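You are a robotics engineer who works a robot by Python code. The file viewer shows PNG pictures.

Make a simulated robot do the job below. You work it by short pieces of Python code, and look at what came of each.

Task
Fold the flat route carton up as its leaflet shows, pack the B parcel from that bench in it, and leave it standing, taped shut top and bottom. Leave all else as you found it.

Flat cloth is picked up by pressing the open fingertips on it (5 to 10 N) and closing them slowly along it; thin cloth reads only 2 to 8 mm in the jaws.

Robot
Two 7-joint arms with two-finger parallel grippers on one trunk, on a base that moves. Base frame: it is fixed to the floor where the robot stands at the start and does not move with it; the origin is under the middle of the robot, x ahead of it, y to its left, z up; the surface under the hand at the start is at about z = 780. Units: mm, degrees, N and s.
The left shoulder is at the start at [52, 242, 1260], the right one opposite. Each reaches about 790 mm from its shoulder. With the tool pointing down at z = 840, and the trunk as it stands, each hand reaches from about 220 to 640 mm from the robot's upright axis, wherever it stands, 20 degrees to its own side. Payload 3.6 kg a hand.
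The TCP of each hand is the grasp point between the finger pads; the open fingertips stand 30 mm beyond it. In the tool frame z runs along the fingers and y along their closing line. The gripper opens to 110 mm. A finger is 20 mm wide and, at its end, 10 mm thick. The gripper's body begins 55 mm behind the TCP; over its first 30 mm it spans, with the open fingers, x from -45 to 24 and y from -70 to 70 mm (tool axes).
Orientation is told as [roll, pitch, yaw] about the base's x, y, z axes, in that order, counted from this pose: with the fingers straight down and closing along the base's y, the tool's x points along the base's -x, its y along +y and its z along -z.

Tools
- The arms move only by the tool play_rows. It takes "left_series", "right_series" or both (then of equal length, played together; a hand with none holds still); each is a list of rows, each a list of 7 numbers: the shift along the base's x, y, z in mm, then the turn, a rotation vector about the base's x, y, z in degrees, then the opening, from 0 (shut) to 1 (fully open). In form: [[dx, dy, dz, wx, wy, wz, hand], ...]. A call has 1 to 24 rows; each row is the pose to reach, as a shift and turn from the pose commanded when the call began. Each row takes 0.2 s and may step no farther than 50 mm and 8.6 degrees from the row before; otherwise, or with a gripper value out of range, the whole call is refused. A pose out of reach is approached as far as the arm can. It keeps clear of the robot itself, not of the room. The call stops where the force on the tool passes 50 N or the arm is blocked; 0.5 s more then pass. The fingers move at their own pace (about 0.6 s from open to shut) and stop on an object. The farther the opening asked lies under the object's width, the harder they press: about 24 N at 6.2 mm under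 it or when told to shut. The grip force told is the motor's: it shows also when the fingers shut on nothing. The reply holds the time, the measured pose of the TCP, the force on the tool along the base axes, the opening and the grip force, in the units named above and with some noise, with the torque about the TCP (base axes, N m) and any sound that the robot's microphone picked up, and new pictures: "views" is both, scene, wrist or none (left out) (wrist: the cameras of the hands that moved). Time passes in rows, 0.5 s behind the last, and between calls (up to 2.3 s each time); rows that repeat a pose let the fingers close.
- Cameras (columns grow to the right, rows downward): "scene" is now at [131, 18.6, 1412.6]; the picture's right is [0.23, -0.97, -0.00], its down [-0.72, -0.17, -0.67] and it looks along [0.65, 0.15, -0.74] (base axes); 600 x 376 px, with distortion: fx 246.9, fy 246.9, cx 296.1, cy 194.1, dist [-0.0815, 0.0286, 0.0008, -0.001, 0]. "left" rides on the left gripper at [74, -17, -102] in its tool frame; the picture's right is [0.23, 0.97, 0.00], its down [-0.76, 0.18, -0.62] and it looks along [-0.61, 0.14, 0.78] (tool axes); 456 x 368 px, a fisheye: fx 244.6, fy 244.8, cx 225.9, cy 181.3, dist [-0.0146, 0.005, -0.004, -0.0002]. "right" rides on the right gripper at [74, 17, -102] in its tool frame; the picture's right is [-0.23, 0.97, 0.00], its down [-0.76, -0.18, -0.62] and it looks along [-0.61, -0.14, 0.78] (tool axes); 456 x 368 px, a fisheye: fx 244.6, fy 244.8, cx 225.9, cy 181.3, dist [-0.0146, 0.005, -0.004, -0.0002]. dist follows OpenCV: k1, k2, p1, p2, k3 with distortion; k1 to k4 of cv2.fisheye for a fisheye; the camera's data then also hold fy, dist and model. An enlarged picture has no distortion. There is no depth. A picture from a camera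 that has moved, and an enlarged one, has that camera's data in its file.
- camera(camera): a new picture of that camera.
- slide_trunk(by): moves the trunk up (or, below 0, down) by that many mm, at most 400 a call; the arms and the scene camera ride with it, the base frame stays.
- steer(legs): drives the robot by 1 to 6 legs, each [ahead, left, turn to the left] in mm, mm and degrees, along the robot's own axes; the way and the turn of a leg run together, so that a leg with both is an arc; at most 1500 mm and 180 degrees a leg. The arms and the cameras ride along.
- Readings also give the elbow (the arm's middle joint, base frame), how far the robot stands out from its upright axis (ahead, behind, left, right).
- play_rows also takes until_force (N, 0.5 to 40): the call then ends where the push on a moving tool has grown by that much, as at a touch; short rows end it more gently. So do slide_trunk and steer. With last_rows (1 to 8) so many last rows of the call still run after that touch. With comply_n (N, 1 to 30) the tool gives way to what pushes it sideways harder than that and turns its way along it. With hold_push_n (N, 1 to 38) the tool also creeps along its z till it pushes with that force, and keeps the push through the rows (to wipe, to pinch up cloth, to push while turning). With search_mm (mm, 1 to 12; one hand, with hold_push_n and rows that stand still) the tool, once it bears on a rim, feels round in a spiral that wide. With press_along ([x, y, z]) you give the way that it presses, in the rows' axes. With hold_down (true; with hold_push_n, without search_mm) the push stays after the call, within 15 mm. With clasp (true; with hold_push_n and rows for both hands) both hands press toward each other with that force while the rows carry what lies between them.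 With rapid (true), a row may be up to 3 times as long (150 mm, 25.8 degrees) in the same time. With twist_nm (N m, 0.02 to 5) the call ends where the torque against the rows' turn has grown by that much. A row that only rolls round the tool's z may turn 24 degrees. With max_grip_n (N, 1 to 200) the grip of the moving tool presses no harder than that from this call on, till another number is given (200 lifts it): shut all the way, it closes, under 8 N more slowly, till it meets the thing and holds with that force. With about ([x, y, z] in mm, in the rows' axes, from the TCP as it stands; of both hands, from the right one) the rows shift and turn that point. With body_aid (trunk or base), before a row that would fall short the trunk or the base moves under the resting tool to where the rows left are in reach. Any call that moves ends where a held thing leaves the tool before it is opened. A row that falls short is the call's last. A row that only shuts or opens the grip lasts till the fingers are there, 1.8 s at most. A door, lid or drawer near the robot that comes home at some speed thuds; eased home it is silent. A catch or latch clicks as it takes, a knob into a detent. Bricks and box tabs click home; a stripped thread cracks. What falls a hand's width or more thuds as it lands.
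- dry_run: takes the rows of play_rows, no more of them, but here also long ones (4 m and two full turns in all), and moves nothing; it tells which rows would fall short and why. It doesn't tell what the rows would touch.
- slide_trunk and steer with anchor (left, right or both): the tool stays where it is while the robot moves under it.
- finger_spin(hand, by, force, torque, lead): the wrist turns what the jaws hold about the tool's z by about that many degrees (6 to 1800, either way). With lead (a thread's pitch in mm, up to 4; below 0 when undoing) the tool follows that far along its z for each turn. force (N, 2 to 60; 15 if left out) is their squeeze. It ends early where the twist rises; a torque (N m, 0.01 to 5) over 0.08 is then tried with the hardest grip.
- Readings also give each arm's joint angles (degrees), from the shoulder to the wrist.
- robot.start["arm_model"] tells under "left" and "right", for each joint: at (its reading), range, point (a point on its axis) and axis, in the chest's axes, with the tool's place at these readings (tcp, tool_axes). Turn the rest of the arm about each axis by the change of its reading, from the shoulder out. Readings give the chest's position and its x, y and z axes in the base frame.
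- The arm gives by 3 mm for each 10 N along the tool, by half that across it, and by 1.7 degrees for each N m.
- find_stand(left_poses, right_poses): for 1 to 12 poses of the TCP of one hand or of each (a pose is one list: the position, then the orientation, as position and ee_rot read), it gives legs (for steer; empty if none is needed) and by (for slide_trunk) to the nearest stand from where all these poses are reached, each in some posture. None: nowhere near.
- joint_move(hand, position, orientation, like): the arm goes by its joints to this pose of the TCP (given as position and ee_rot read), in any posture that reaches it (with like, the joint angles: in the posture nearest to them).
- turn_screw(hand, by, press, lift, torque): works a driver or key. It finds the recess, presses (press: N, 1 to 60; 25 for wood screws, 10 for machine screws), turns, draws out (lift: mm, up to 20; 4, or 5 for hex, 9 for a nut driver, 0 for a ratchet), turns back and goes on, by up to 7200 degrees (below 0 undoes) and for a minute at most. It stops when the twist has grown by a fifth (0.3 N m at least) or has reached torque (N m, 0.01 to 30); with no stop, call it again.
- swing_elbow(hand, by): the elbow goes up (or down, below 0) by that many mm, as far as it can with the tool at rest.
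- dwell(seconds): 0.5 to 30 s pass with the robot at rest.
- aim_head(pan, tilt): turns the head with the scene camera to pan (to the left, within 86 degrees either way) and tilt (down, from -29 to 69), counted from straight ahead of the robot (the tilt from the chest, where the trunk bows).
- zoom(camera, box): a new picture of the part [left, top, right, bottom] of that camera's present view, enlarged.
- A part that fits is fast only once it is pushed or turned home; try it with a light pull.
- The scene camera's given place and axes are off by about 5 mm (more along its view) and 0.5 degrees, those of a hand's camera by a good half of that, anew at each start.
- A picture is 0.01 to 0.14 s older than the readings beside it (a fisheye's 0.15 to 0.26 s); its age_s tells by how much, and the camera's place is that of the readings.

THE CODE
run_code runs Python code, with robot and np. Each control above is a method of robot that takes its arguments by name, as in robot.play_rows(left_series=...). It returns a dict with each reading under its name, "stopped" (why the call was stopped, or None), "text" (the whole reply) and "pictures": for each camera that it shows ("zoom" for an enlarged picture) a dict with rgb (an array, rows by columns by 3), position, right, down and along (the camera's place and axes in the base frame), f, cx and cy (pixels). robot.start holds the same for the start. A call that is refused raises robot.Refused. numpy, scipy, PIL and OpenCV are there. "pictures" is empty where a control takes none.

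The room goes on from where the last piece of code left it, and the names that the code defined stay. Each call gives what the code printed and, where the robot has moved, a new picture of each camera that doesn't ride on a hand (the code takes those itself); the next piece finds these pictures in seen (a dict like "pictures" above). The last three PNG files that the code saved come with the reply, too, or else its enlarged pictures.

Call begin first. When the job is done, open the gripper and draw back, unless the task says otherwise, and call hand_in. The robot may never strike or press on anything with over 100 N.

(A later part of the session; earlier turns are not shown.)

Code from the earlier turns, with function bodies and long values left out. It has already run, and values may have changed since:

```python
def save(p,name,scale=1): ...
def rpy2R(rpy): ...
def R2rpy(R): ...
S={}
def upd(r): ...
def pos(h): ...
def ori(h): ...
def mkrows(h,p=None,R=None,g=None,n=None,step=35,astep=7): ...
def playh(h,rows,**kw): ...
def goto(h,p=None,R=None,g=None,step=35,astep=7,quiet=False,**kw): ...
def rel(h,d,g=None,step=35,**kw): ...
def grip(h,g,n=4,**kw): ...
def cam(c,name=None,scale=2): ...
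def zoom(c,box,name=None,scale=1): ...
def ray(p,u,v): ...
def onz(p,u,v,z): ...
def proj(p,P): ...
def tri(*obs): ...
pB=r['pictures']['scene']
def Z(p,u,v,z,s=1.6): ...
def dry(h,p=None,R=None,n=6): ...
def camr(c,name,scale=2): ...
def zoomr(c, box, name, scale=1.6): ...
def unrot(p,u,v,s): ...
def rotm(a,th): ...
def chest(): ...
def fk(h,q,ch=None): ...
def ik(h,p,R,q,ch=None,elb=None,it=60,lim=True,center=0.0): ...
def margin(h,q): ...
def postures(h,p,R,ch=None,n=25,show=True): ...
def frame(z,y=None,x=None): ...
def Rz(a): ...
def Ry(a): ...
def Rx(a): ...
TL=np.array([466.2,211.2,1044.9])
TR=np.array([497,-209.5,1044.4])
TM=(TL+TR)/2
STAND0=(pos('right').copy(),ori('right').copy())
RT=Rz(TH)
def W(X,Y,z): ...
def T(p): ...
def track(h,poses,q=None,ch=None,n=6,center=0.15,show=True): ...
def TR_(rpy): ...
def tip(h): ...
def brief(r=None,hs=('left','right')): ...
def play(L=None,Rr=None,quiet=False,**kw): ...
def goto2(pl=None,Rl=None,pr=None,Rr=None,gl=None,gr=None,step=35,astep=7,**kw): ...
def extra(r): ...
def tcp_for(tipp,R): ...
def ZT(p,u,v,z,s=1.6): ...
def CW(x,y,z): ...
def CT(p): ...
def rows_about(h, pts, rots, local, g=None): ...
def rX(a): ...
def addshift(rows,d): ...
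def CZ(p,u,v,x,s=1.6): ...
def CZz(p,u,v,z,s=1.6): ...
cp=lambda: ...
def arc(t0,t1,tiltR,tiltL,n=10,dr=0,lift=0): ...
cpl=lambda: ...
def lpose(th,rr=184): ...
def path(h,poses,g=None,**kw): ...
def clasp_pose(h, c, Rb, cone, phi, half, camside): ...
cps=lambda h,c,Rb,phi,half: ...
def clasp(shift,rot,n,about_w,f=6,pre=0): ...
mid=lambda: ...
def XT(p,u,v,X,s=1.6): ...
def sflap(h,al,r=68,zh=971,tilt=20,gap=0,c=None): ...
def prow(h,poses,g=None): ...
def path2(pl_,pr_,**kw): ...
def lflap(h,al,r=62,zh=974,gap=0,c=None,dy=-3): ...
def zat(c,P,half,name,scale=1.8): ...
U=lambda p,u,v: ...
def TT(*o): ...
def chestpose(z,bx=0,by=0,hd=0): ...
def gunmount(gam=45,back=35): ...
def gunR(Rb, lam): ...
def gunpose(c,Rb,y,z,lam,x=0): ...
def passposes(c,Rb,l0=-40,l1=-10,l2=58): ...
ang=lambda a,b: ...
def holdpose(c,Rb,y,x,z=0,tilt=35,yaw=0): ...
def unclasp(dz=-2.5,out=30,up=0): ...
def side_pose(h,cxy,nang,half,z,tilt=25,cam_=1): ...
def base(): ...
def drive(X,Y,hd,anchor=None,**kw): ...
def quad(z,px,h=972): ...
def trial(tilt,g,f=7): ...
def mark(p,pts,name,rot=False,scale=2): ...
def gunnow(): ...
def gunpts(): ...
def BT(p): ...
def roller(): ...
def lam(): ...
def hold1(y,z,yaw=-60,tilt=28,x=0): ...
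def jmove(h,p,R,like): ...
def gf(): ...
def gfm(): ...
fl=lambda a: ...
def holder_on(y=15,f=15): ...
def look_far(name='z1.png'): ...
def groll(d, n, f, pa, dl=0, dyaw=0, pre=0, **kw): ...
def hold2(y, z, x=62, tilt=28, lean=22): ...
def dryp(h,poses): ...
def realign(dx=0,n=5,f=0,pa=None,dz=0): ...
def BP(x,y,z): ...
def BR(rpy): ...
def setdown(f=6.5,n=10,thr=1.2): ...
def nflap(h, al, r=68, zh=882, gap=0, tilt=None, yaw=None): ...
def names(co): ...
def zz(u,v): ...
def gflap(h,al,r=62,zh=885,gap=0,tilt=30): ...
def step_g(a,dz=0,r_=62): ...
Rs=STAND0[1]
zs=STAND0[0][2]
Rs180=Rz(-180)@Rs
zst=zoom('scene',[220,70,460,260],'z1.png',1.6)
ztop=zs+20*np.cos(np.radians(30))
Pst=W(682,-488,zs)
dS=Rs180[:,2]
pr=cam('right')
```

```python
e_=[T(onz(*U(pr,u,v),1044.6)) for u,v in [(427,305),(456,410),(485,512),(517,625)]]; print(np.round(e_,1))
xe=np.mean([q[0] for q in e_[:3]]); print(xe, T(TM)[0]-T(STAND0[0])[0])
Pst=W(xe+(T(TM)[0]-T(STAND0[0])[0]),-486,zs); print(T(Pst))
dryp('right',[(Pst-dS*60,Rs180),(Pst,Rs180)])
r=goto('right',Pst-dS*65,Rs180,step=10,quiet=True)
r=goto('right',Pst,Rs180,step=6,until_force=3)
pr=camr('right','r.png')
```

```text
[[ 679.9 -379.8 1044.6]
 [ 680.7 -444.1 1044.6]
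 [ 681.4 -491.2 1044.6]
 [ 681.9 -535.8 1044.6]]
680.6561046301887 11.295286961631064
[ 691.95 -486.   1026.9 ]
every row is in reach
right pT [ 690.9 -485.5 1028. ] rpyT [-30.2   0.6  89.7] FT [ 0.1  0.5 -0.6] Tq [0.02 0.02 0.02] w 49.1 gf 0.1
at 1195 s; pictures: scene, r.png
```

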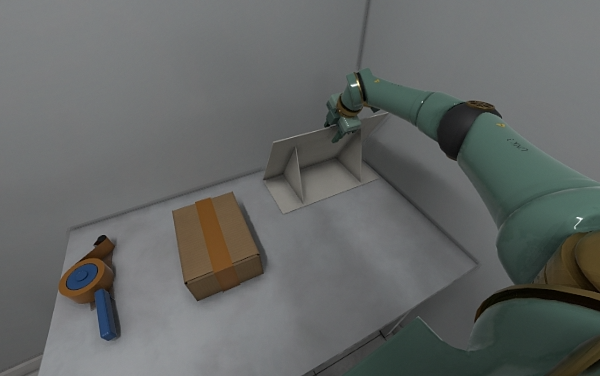

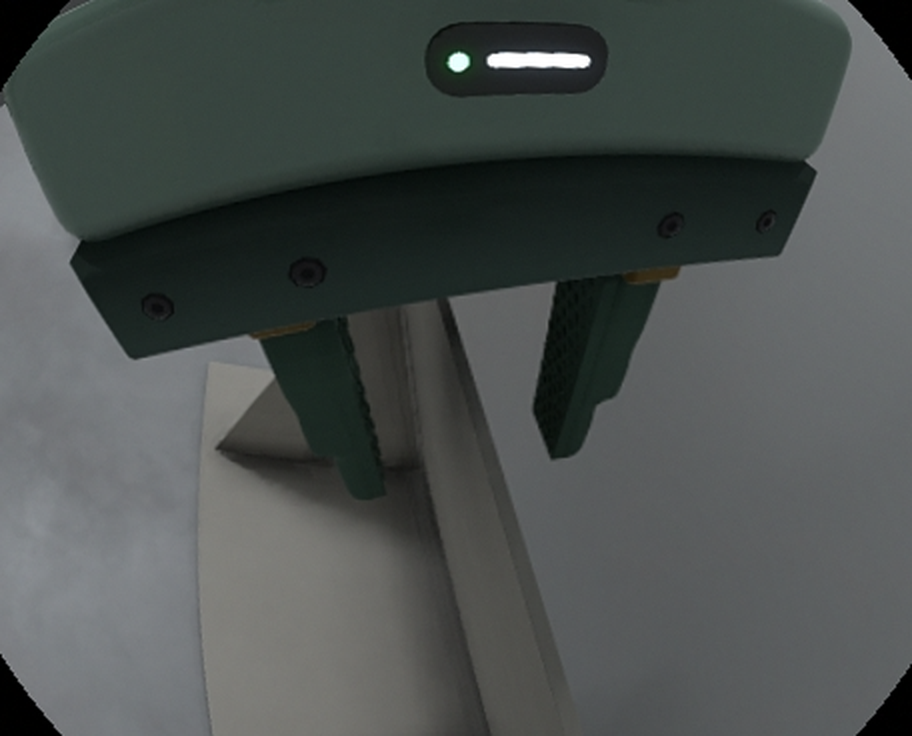

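```python
r=grip('right',0.2,3,quiet=True)
r=grip('right',0.0,4)
STAND2=(pos('right').copy(),ori('right').copy())
r=rel('right',RT@np.array([-3,3,15]),step=3,until_force=8)
r=upd(robot.dwell(seconds=0.8)); print(RT.T@np.array(S['right_mean force']),RT.T@np.array(S['right_ft_torque']))
r=goto('right',W(660,-465,zs+70),Rs180,step=15,quiet=True)
r=goto('right',W(590,-430,zs+135),Rs180,step=20)
print(S['right_joint angles'],T(S['right_elbow']))
```

```text
right pT [ 690.8 -487.1 1027.7] rpyT [-30.    0.5  89.7] FT [-1.1  0.5  0.1] Tq [0.01 0.03 0.02] w 3.1 gf 23.7
right pT [ 686.3 -483.3 1043.2] rpyT [-30.2   0.3  89.7] FT [-0.2 -0.5 -2.4] Tq [-0.02  0.14  0.  ] w 3.1 gf 24.1
[ 0.14 -0.05 -2.71] [-0.01  0.14  0.01]
right pT [ 587.9 -430.1 1163. ] rpyT [-30.    0.   90.1] FT [-0.5 -0.7 -2.3] Tq [-0.02  0.15 -0.02] w 3.1 gf 23.9
[102.0, 67.6, -88.4, 93.3, -126.7, 85.5, 96.2] [ 232.62 -547.61 1283.3 ]
at 1203 s; pictures: scene
```

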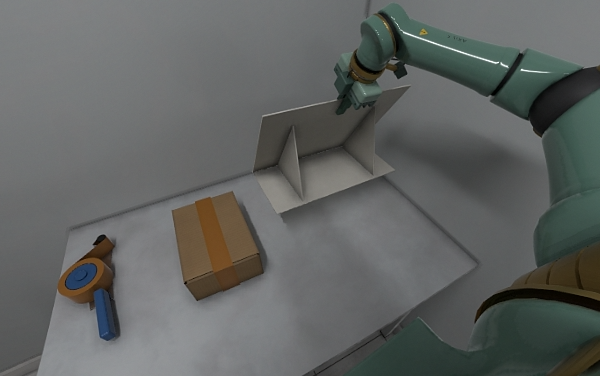

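```python
r=goto('right',W(545,-400,zs+135),Rz(-150)@Rs,step=20,astep=5,quiet=True)
r=goto('right',W(505,-380,zs+135),Rz(-110)@Rs,step=20,astep=5); print(S['right_joint angles'],T(S['right_elbow']))
cam('scene','a.png',1.5)
r=goto('right',W(480,-340,zs+135),Rz(-45)@Rs,step=20,astep=5); print(S['right_joint angles'],T(S['right_elbow']))
```

```text
right pT [ 504.9 -379.3 1163.3] rpyT [-29.8   0.3 159.7] FT [ 0.8  0.6 -2.5] Tq [-0.11  0.03 -0.01] w 3.1 gf 23.9
[99.3, 73.6, -84.2, 94.7, -95.3, 93.7, 16.9] [ 203.39 -562.   1278.7 ]
right pT [ 481.5 -340.1 1162.5] rpyT [ -29.8   -0.  -135.1] FT [-0.6 -0.2 -3.1] Tq [-0.14 -0.15 -0.02] w 3.1 gf 23.6
[108.1, 56.1, -99.1, 78.9, -99.9, 127.8, -60.4] [ 272.64 -507.83 1309.9 ]
at 1210 s; pictures: scene, a.png
```

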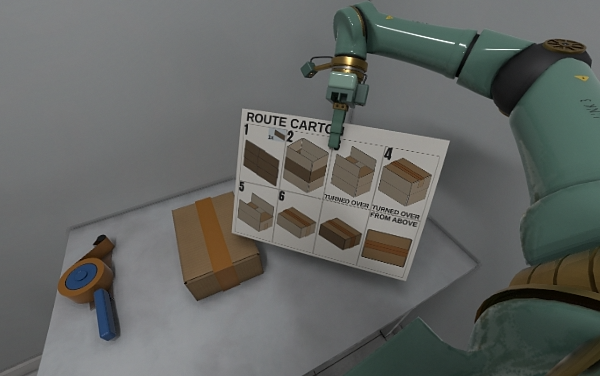

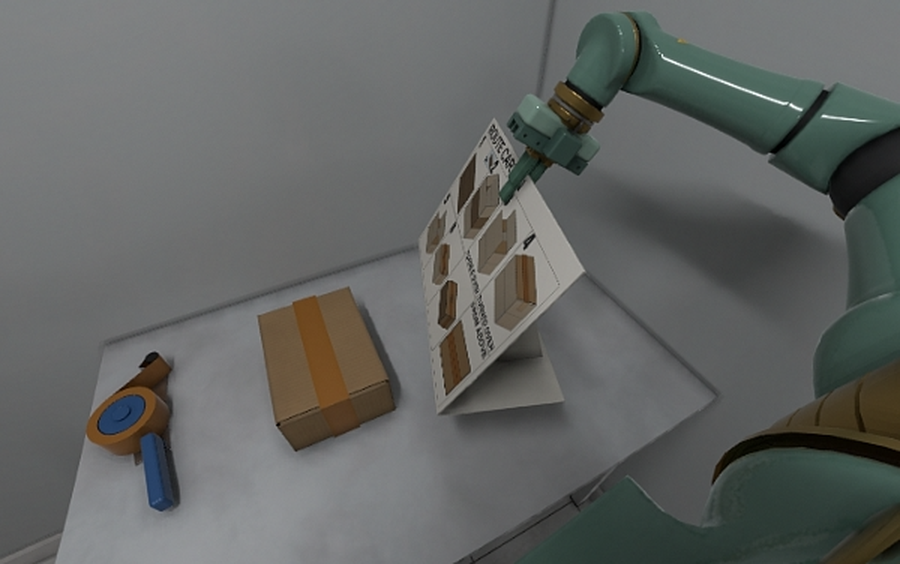

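```python
zl=zoom('scene',[225,100,455,290],'z1.png',1.7)
r=goto('right',W(430,-200,zs+135),Rs,step=20,astep=5,quiet=True)
r=goto('right',STAND0[0]+[0,0,135],Rs,step=20)
r=upd(robot.aim_head(pan=-4,tilt=55))
r=goto('right',STAND0[0]+[0,0,12],Rs,step=10,until_force=5)
print(S['right_joint angles'])
```

```text
right pT [ 366.3  -30.7 1162.3] rpyT [-30.   -0.3 -90.1] FT [-0.6 -0.5 -2.1] Tq [-0.02 -0.17  0.01] w 3.1 gf 23.8
right pT [ 363.7  -33.  1038.7] rpyT [-30.   -0.1 -90. ] FT [ 0.1 -0.5 -2.8] Tq [ 0.03 -0.1  -0.01] w 3.1 gf 23.9
[89.9, 14.7, -95.1, 89.7, -100.5, 109.4, -47.5]
at 1222 s; pictures: scene, z1.png
```

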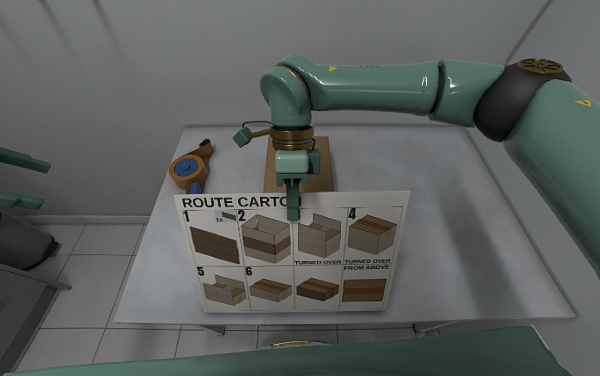

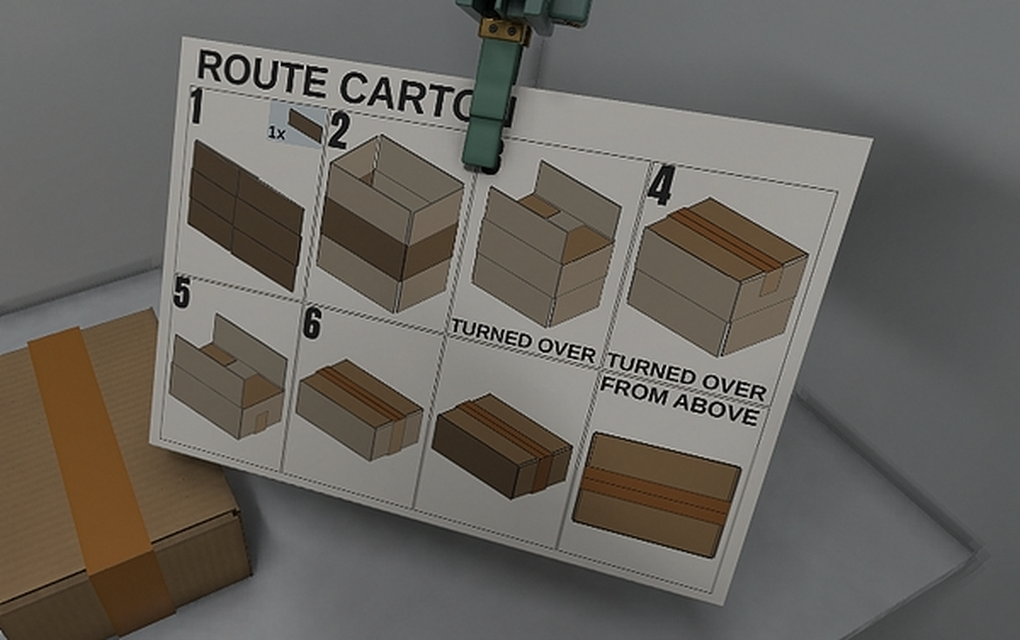

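```python
r=goto('right',STAND0[0]+[0,0,6],Rs,step=3,quiet=True)
r=rel('right',[0,0,-12],step=1.2,until_force=2.5)
r=upd(robot.dwell(seconds=0.8)); print(RT.T@np.array(S['right_mean force']),RT.T@np.array(S['right_ft_torque']))
for i in range(3):
    if S['right_mean force'][2]>-0.5: break
    r=play(Rr=[[0,0,-1,0,0,0,0]]*4,quiet=True); print(T(pos('right')),RT.T@np.array(S['right_mean force']))
```

```text
STOPPED: stopped in row 6 (right hand): the force on the tool changed by as much as was asked; the commanded pose now l
right pT [ 367.3  -33.4 1026.9] rpyT [-29.9   0.5 -90. ] FT [ 0.4  0.4 -1.5] Tq [ 0.17 -0.08 -0.03] w 3.1 gf 23.7
[ 0.11 -0.27 -1.71] [ 0.11 -0.07  0.02]
[ 367.52  -33.71 1026.9 ] [-0.47  1.16  1.1 ]
at 1226 s; pictures: scene
```

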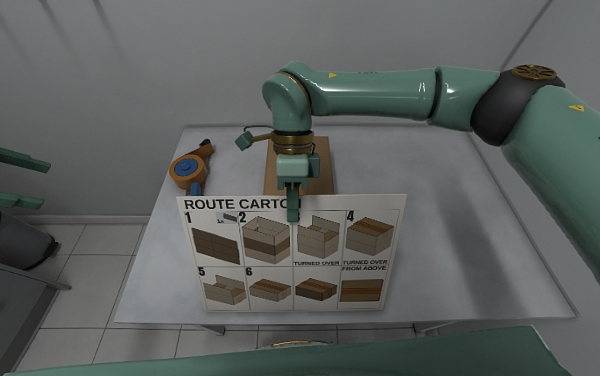

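```python
r=play(Rr=[[0,0,0,0,0,0,g] for g in [0.03,0.06,0.1,0.2,0.3,0.4,0.4,0.4]])
r=rel('right',-ori('right')[:,2]*95,step=8,until_force=4)
r=goto('right',W(420,-200,1160),Rz(30)@Rs,g=1.0,quiet=True)
r=goto('right',W(440,-400,1130),TR_([0,0,-40]),g=1.0)
r=grip('left',1.0,3,quiet=True)
print(S['right_joint angles'],T(S['right_elbow']))
r=drive(-100,0,0)
r=upd(robot.slide_trunk(by=200))
r=upd(robot.aim_head(pan=0,tilt=55))
pF=cam('scene','a.png',2)
save(pB,'b.png',2)
```

```text
right pT [ 367.7  -33.6 1026.6] rpyT [-30.1   0.4 -89.9] FT [-1.3 -0.3  0.1] Tq [0.01 0.05 0.  ] w 43.8 gf 0.0
right pT [ 415.1  -33.  1108.5] rpyT [-30.1   0.4 -89.9] FT [ 0.   0.6 -0.6] Tq [0.01 0.03 0.01] w 43.8 gf 0.0
right pT [ 440.3 -398.2 1130.4] rpyT [ -0.1   0.  -40. ] FT [-0.2 -0.4  0.8] Tq [0.02 0.02 0.01] w 109.7 gf 0.1
[125.6, 71.7, -116.6, 109.5, -115.3, 108.9, -135.5] [ 198.81 -561.47 1315.7 ]
left pT [ 304.3  442.  1098.4] rpyT [  0.2 -34.8 -69.9] FT [-0.2 -0.4 -0.3] Tq [-0.01  0.02 -0.03] w 109.8 gf 0.0
right pT [ 315.5 -381.2 1129.7] rpyT [ -0.1   0.2 -43.8] FT [0.2 0.4 0.4] Tq [ 0.02 -0.   -0.01] w 109.7 gf 0.1
base [-99.21   4.88   0.3 ] [475.0, 278.0, 613.0, 601.0]
at 1243 s; pictures: scene, a.png, b.png
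```

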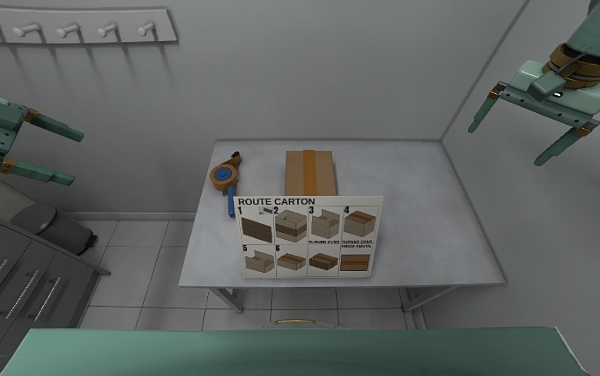

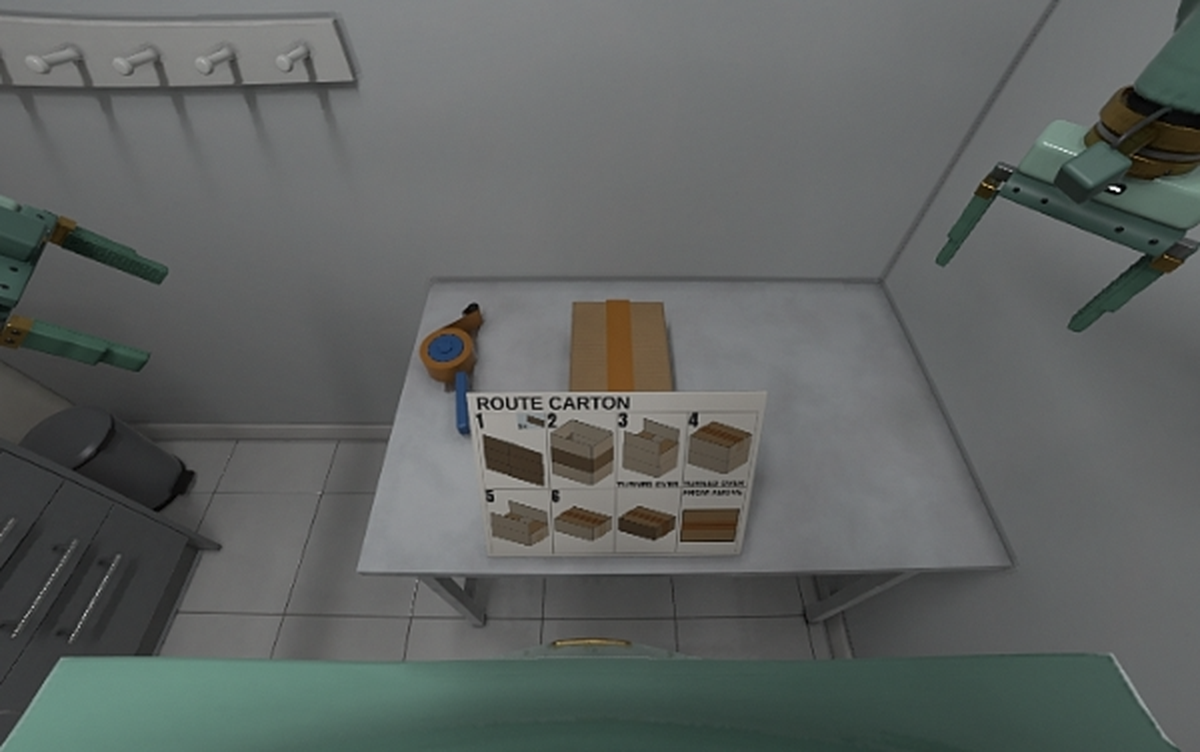

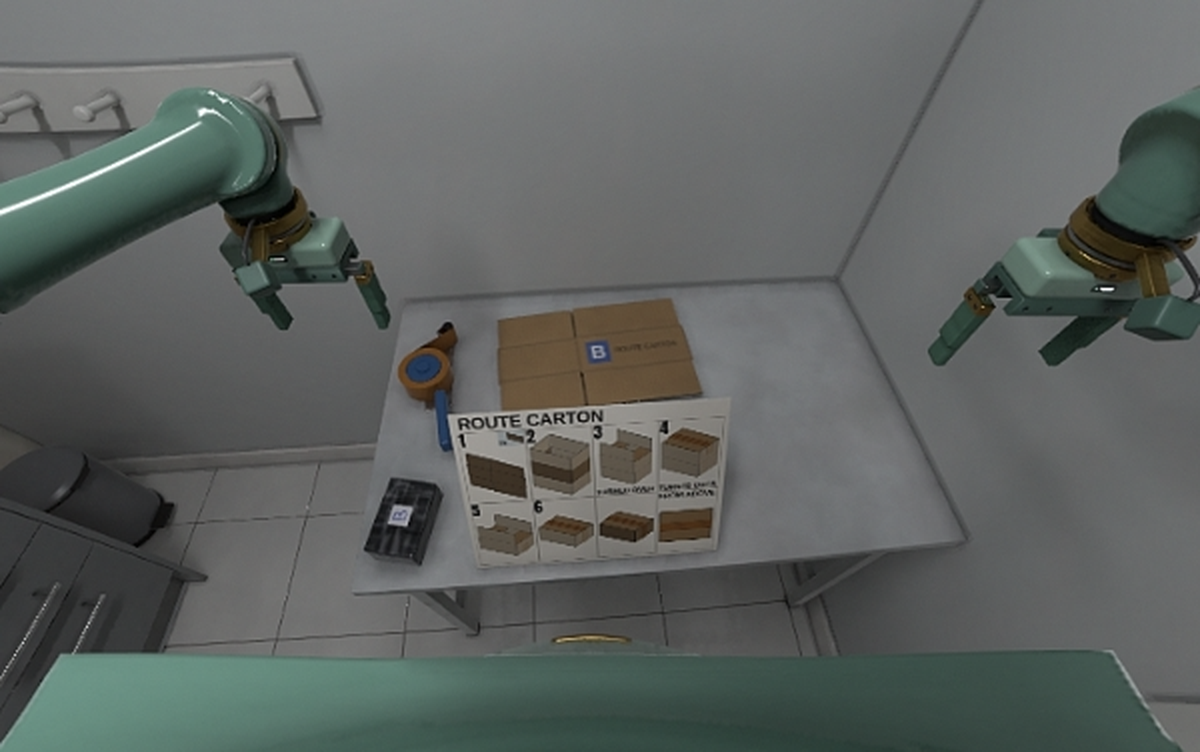

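```python
def PT(p,u,v,z_): return np.round(T(onz(p,(u+.5)/2-.5,(v+.5)/2-.5,z_)),0)
print('stand before',PT(pB,478,569,782),PT(pB,718,552,782),'after',PT(pF,487,557,782),PT(pF,741,556,782))
print('hub before',PT(pB,423,367,842),'after',PT(pF,444,347,842),'handle end before',PT(pB,446,446,824),'after',PT(pF,463,428,824))
r=upd(robot.dwell(seconds=5)); extra(r)
r=drive(-130,400,-25)
r=upd(robot.aim_head(pan=-5,tilt=45))
p=cam('scene'); u,v=proj(p,W(560,-40,850))[0]
z=zoom('scene',[u-75,v-55,u+75,v+55],'z1.png',1.6)
```

```text
stand before [225. 177. 782.] [ 223. -245.  782.] after [224. 180. 782.] [ 226. -245.  782.]
hub before [630. 303. 842.] after [628. 307. 842.] handle end before [449. 242. 824.] after [449. 244. 824.]
left pT [ 422.   622.3 1299.4] rpyT [  0.3 -34.7 -95.3] FT [0.3 0.5 0.4] Tq [-0.02  0.03  0.01] w 109.8 gf 0.2
right pT [  80.2 -127.9 1329.9] rpyT [ -0.1  -0.1 -69.2] FT [-0.2 -0.1  0. ] Tq [0.03 0.02 0.01] w 109.7 gf 0.1
base [-128.22  397.66  -25.3 ] [473.0, 278.0, 615.0, 589.0]
at 1253 s; pictures: scene, z1.png
```

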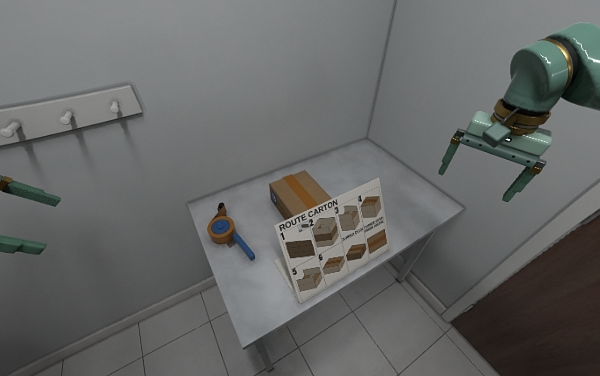

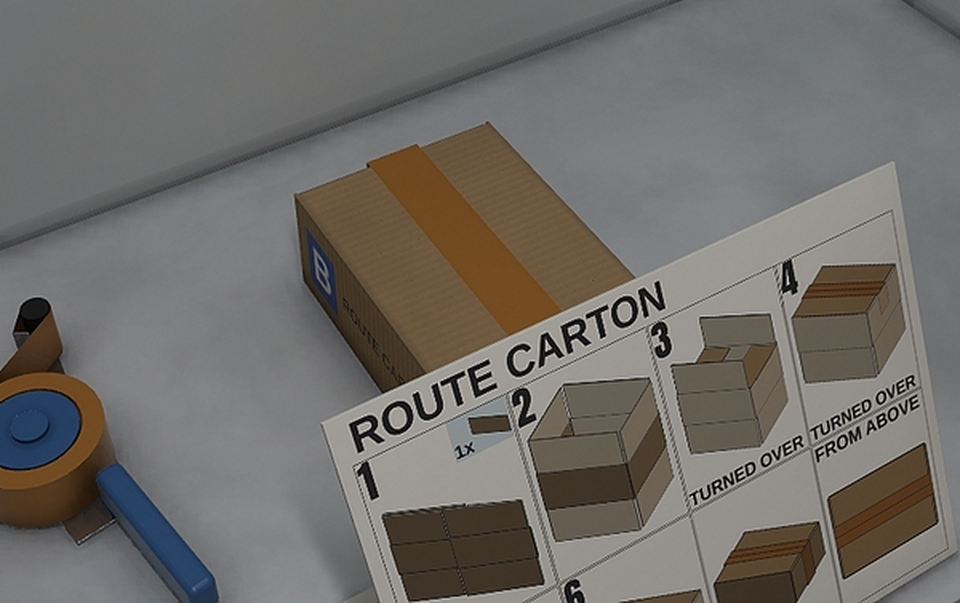

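Request:
hand_in()

```text
Handed in.
```

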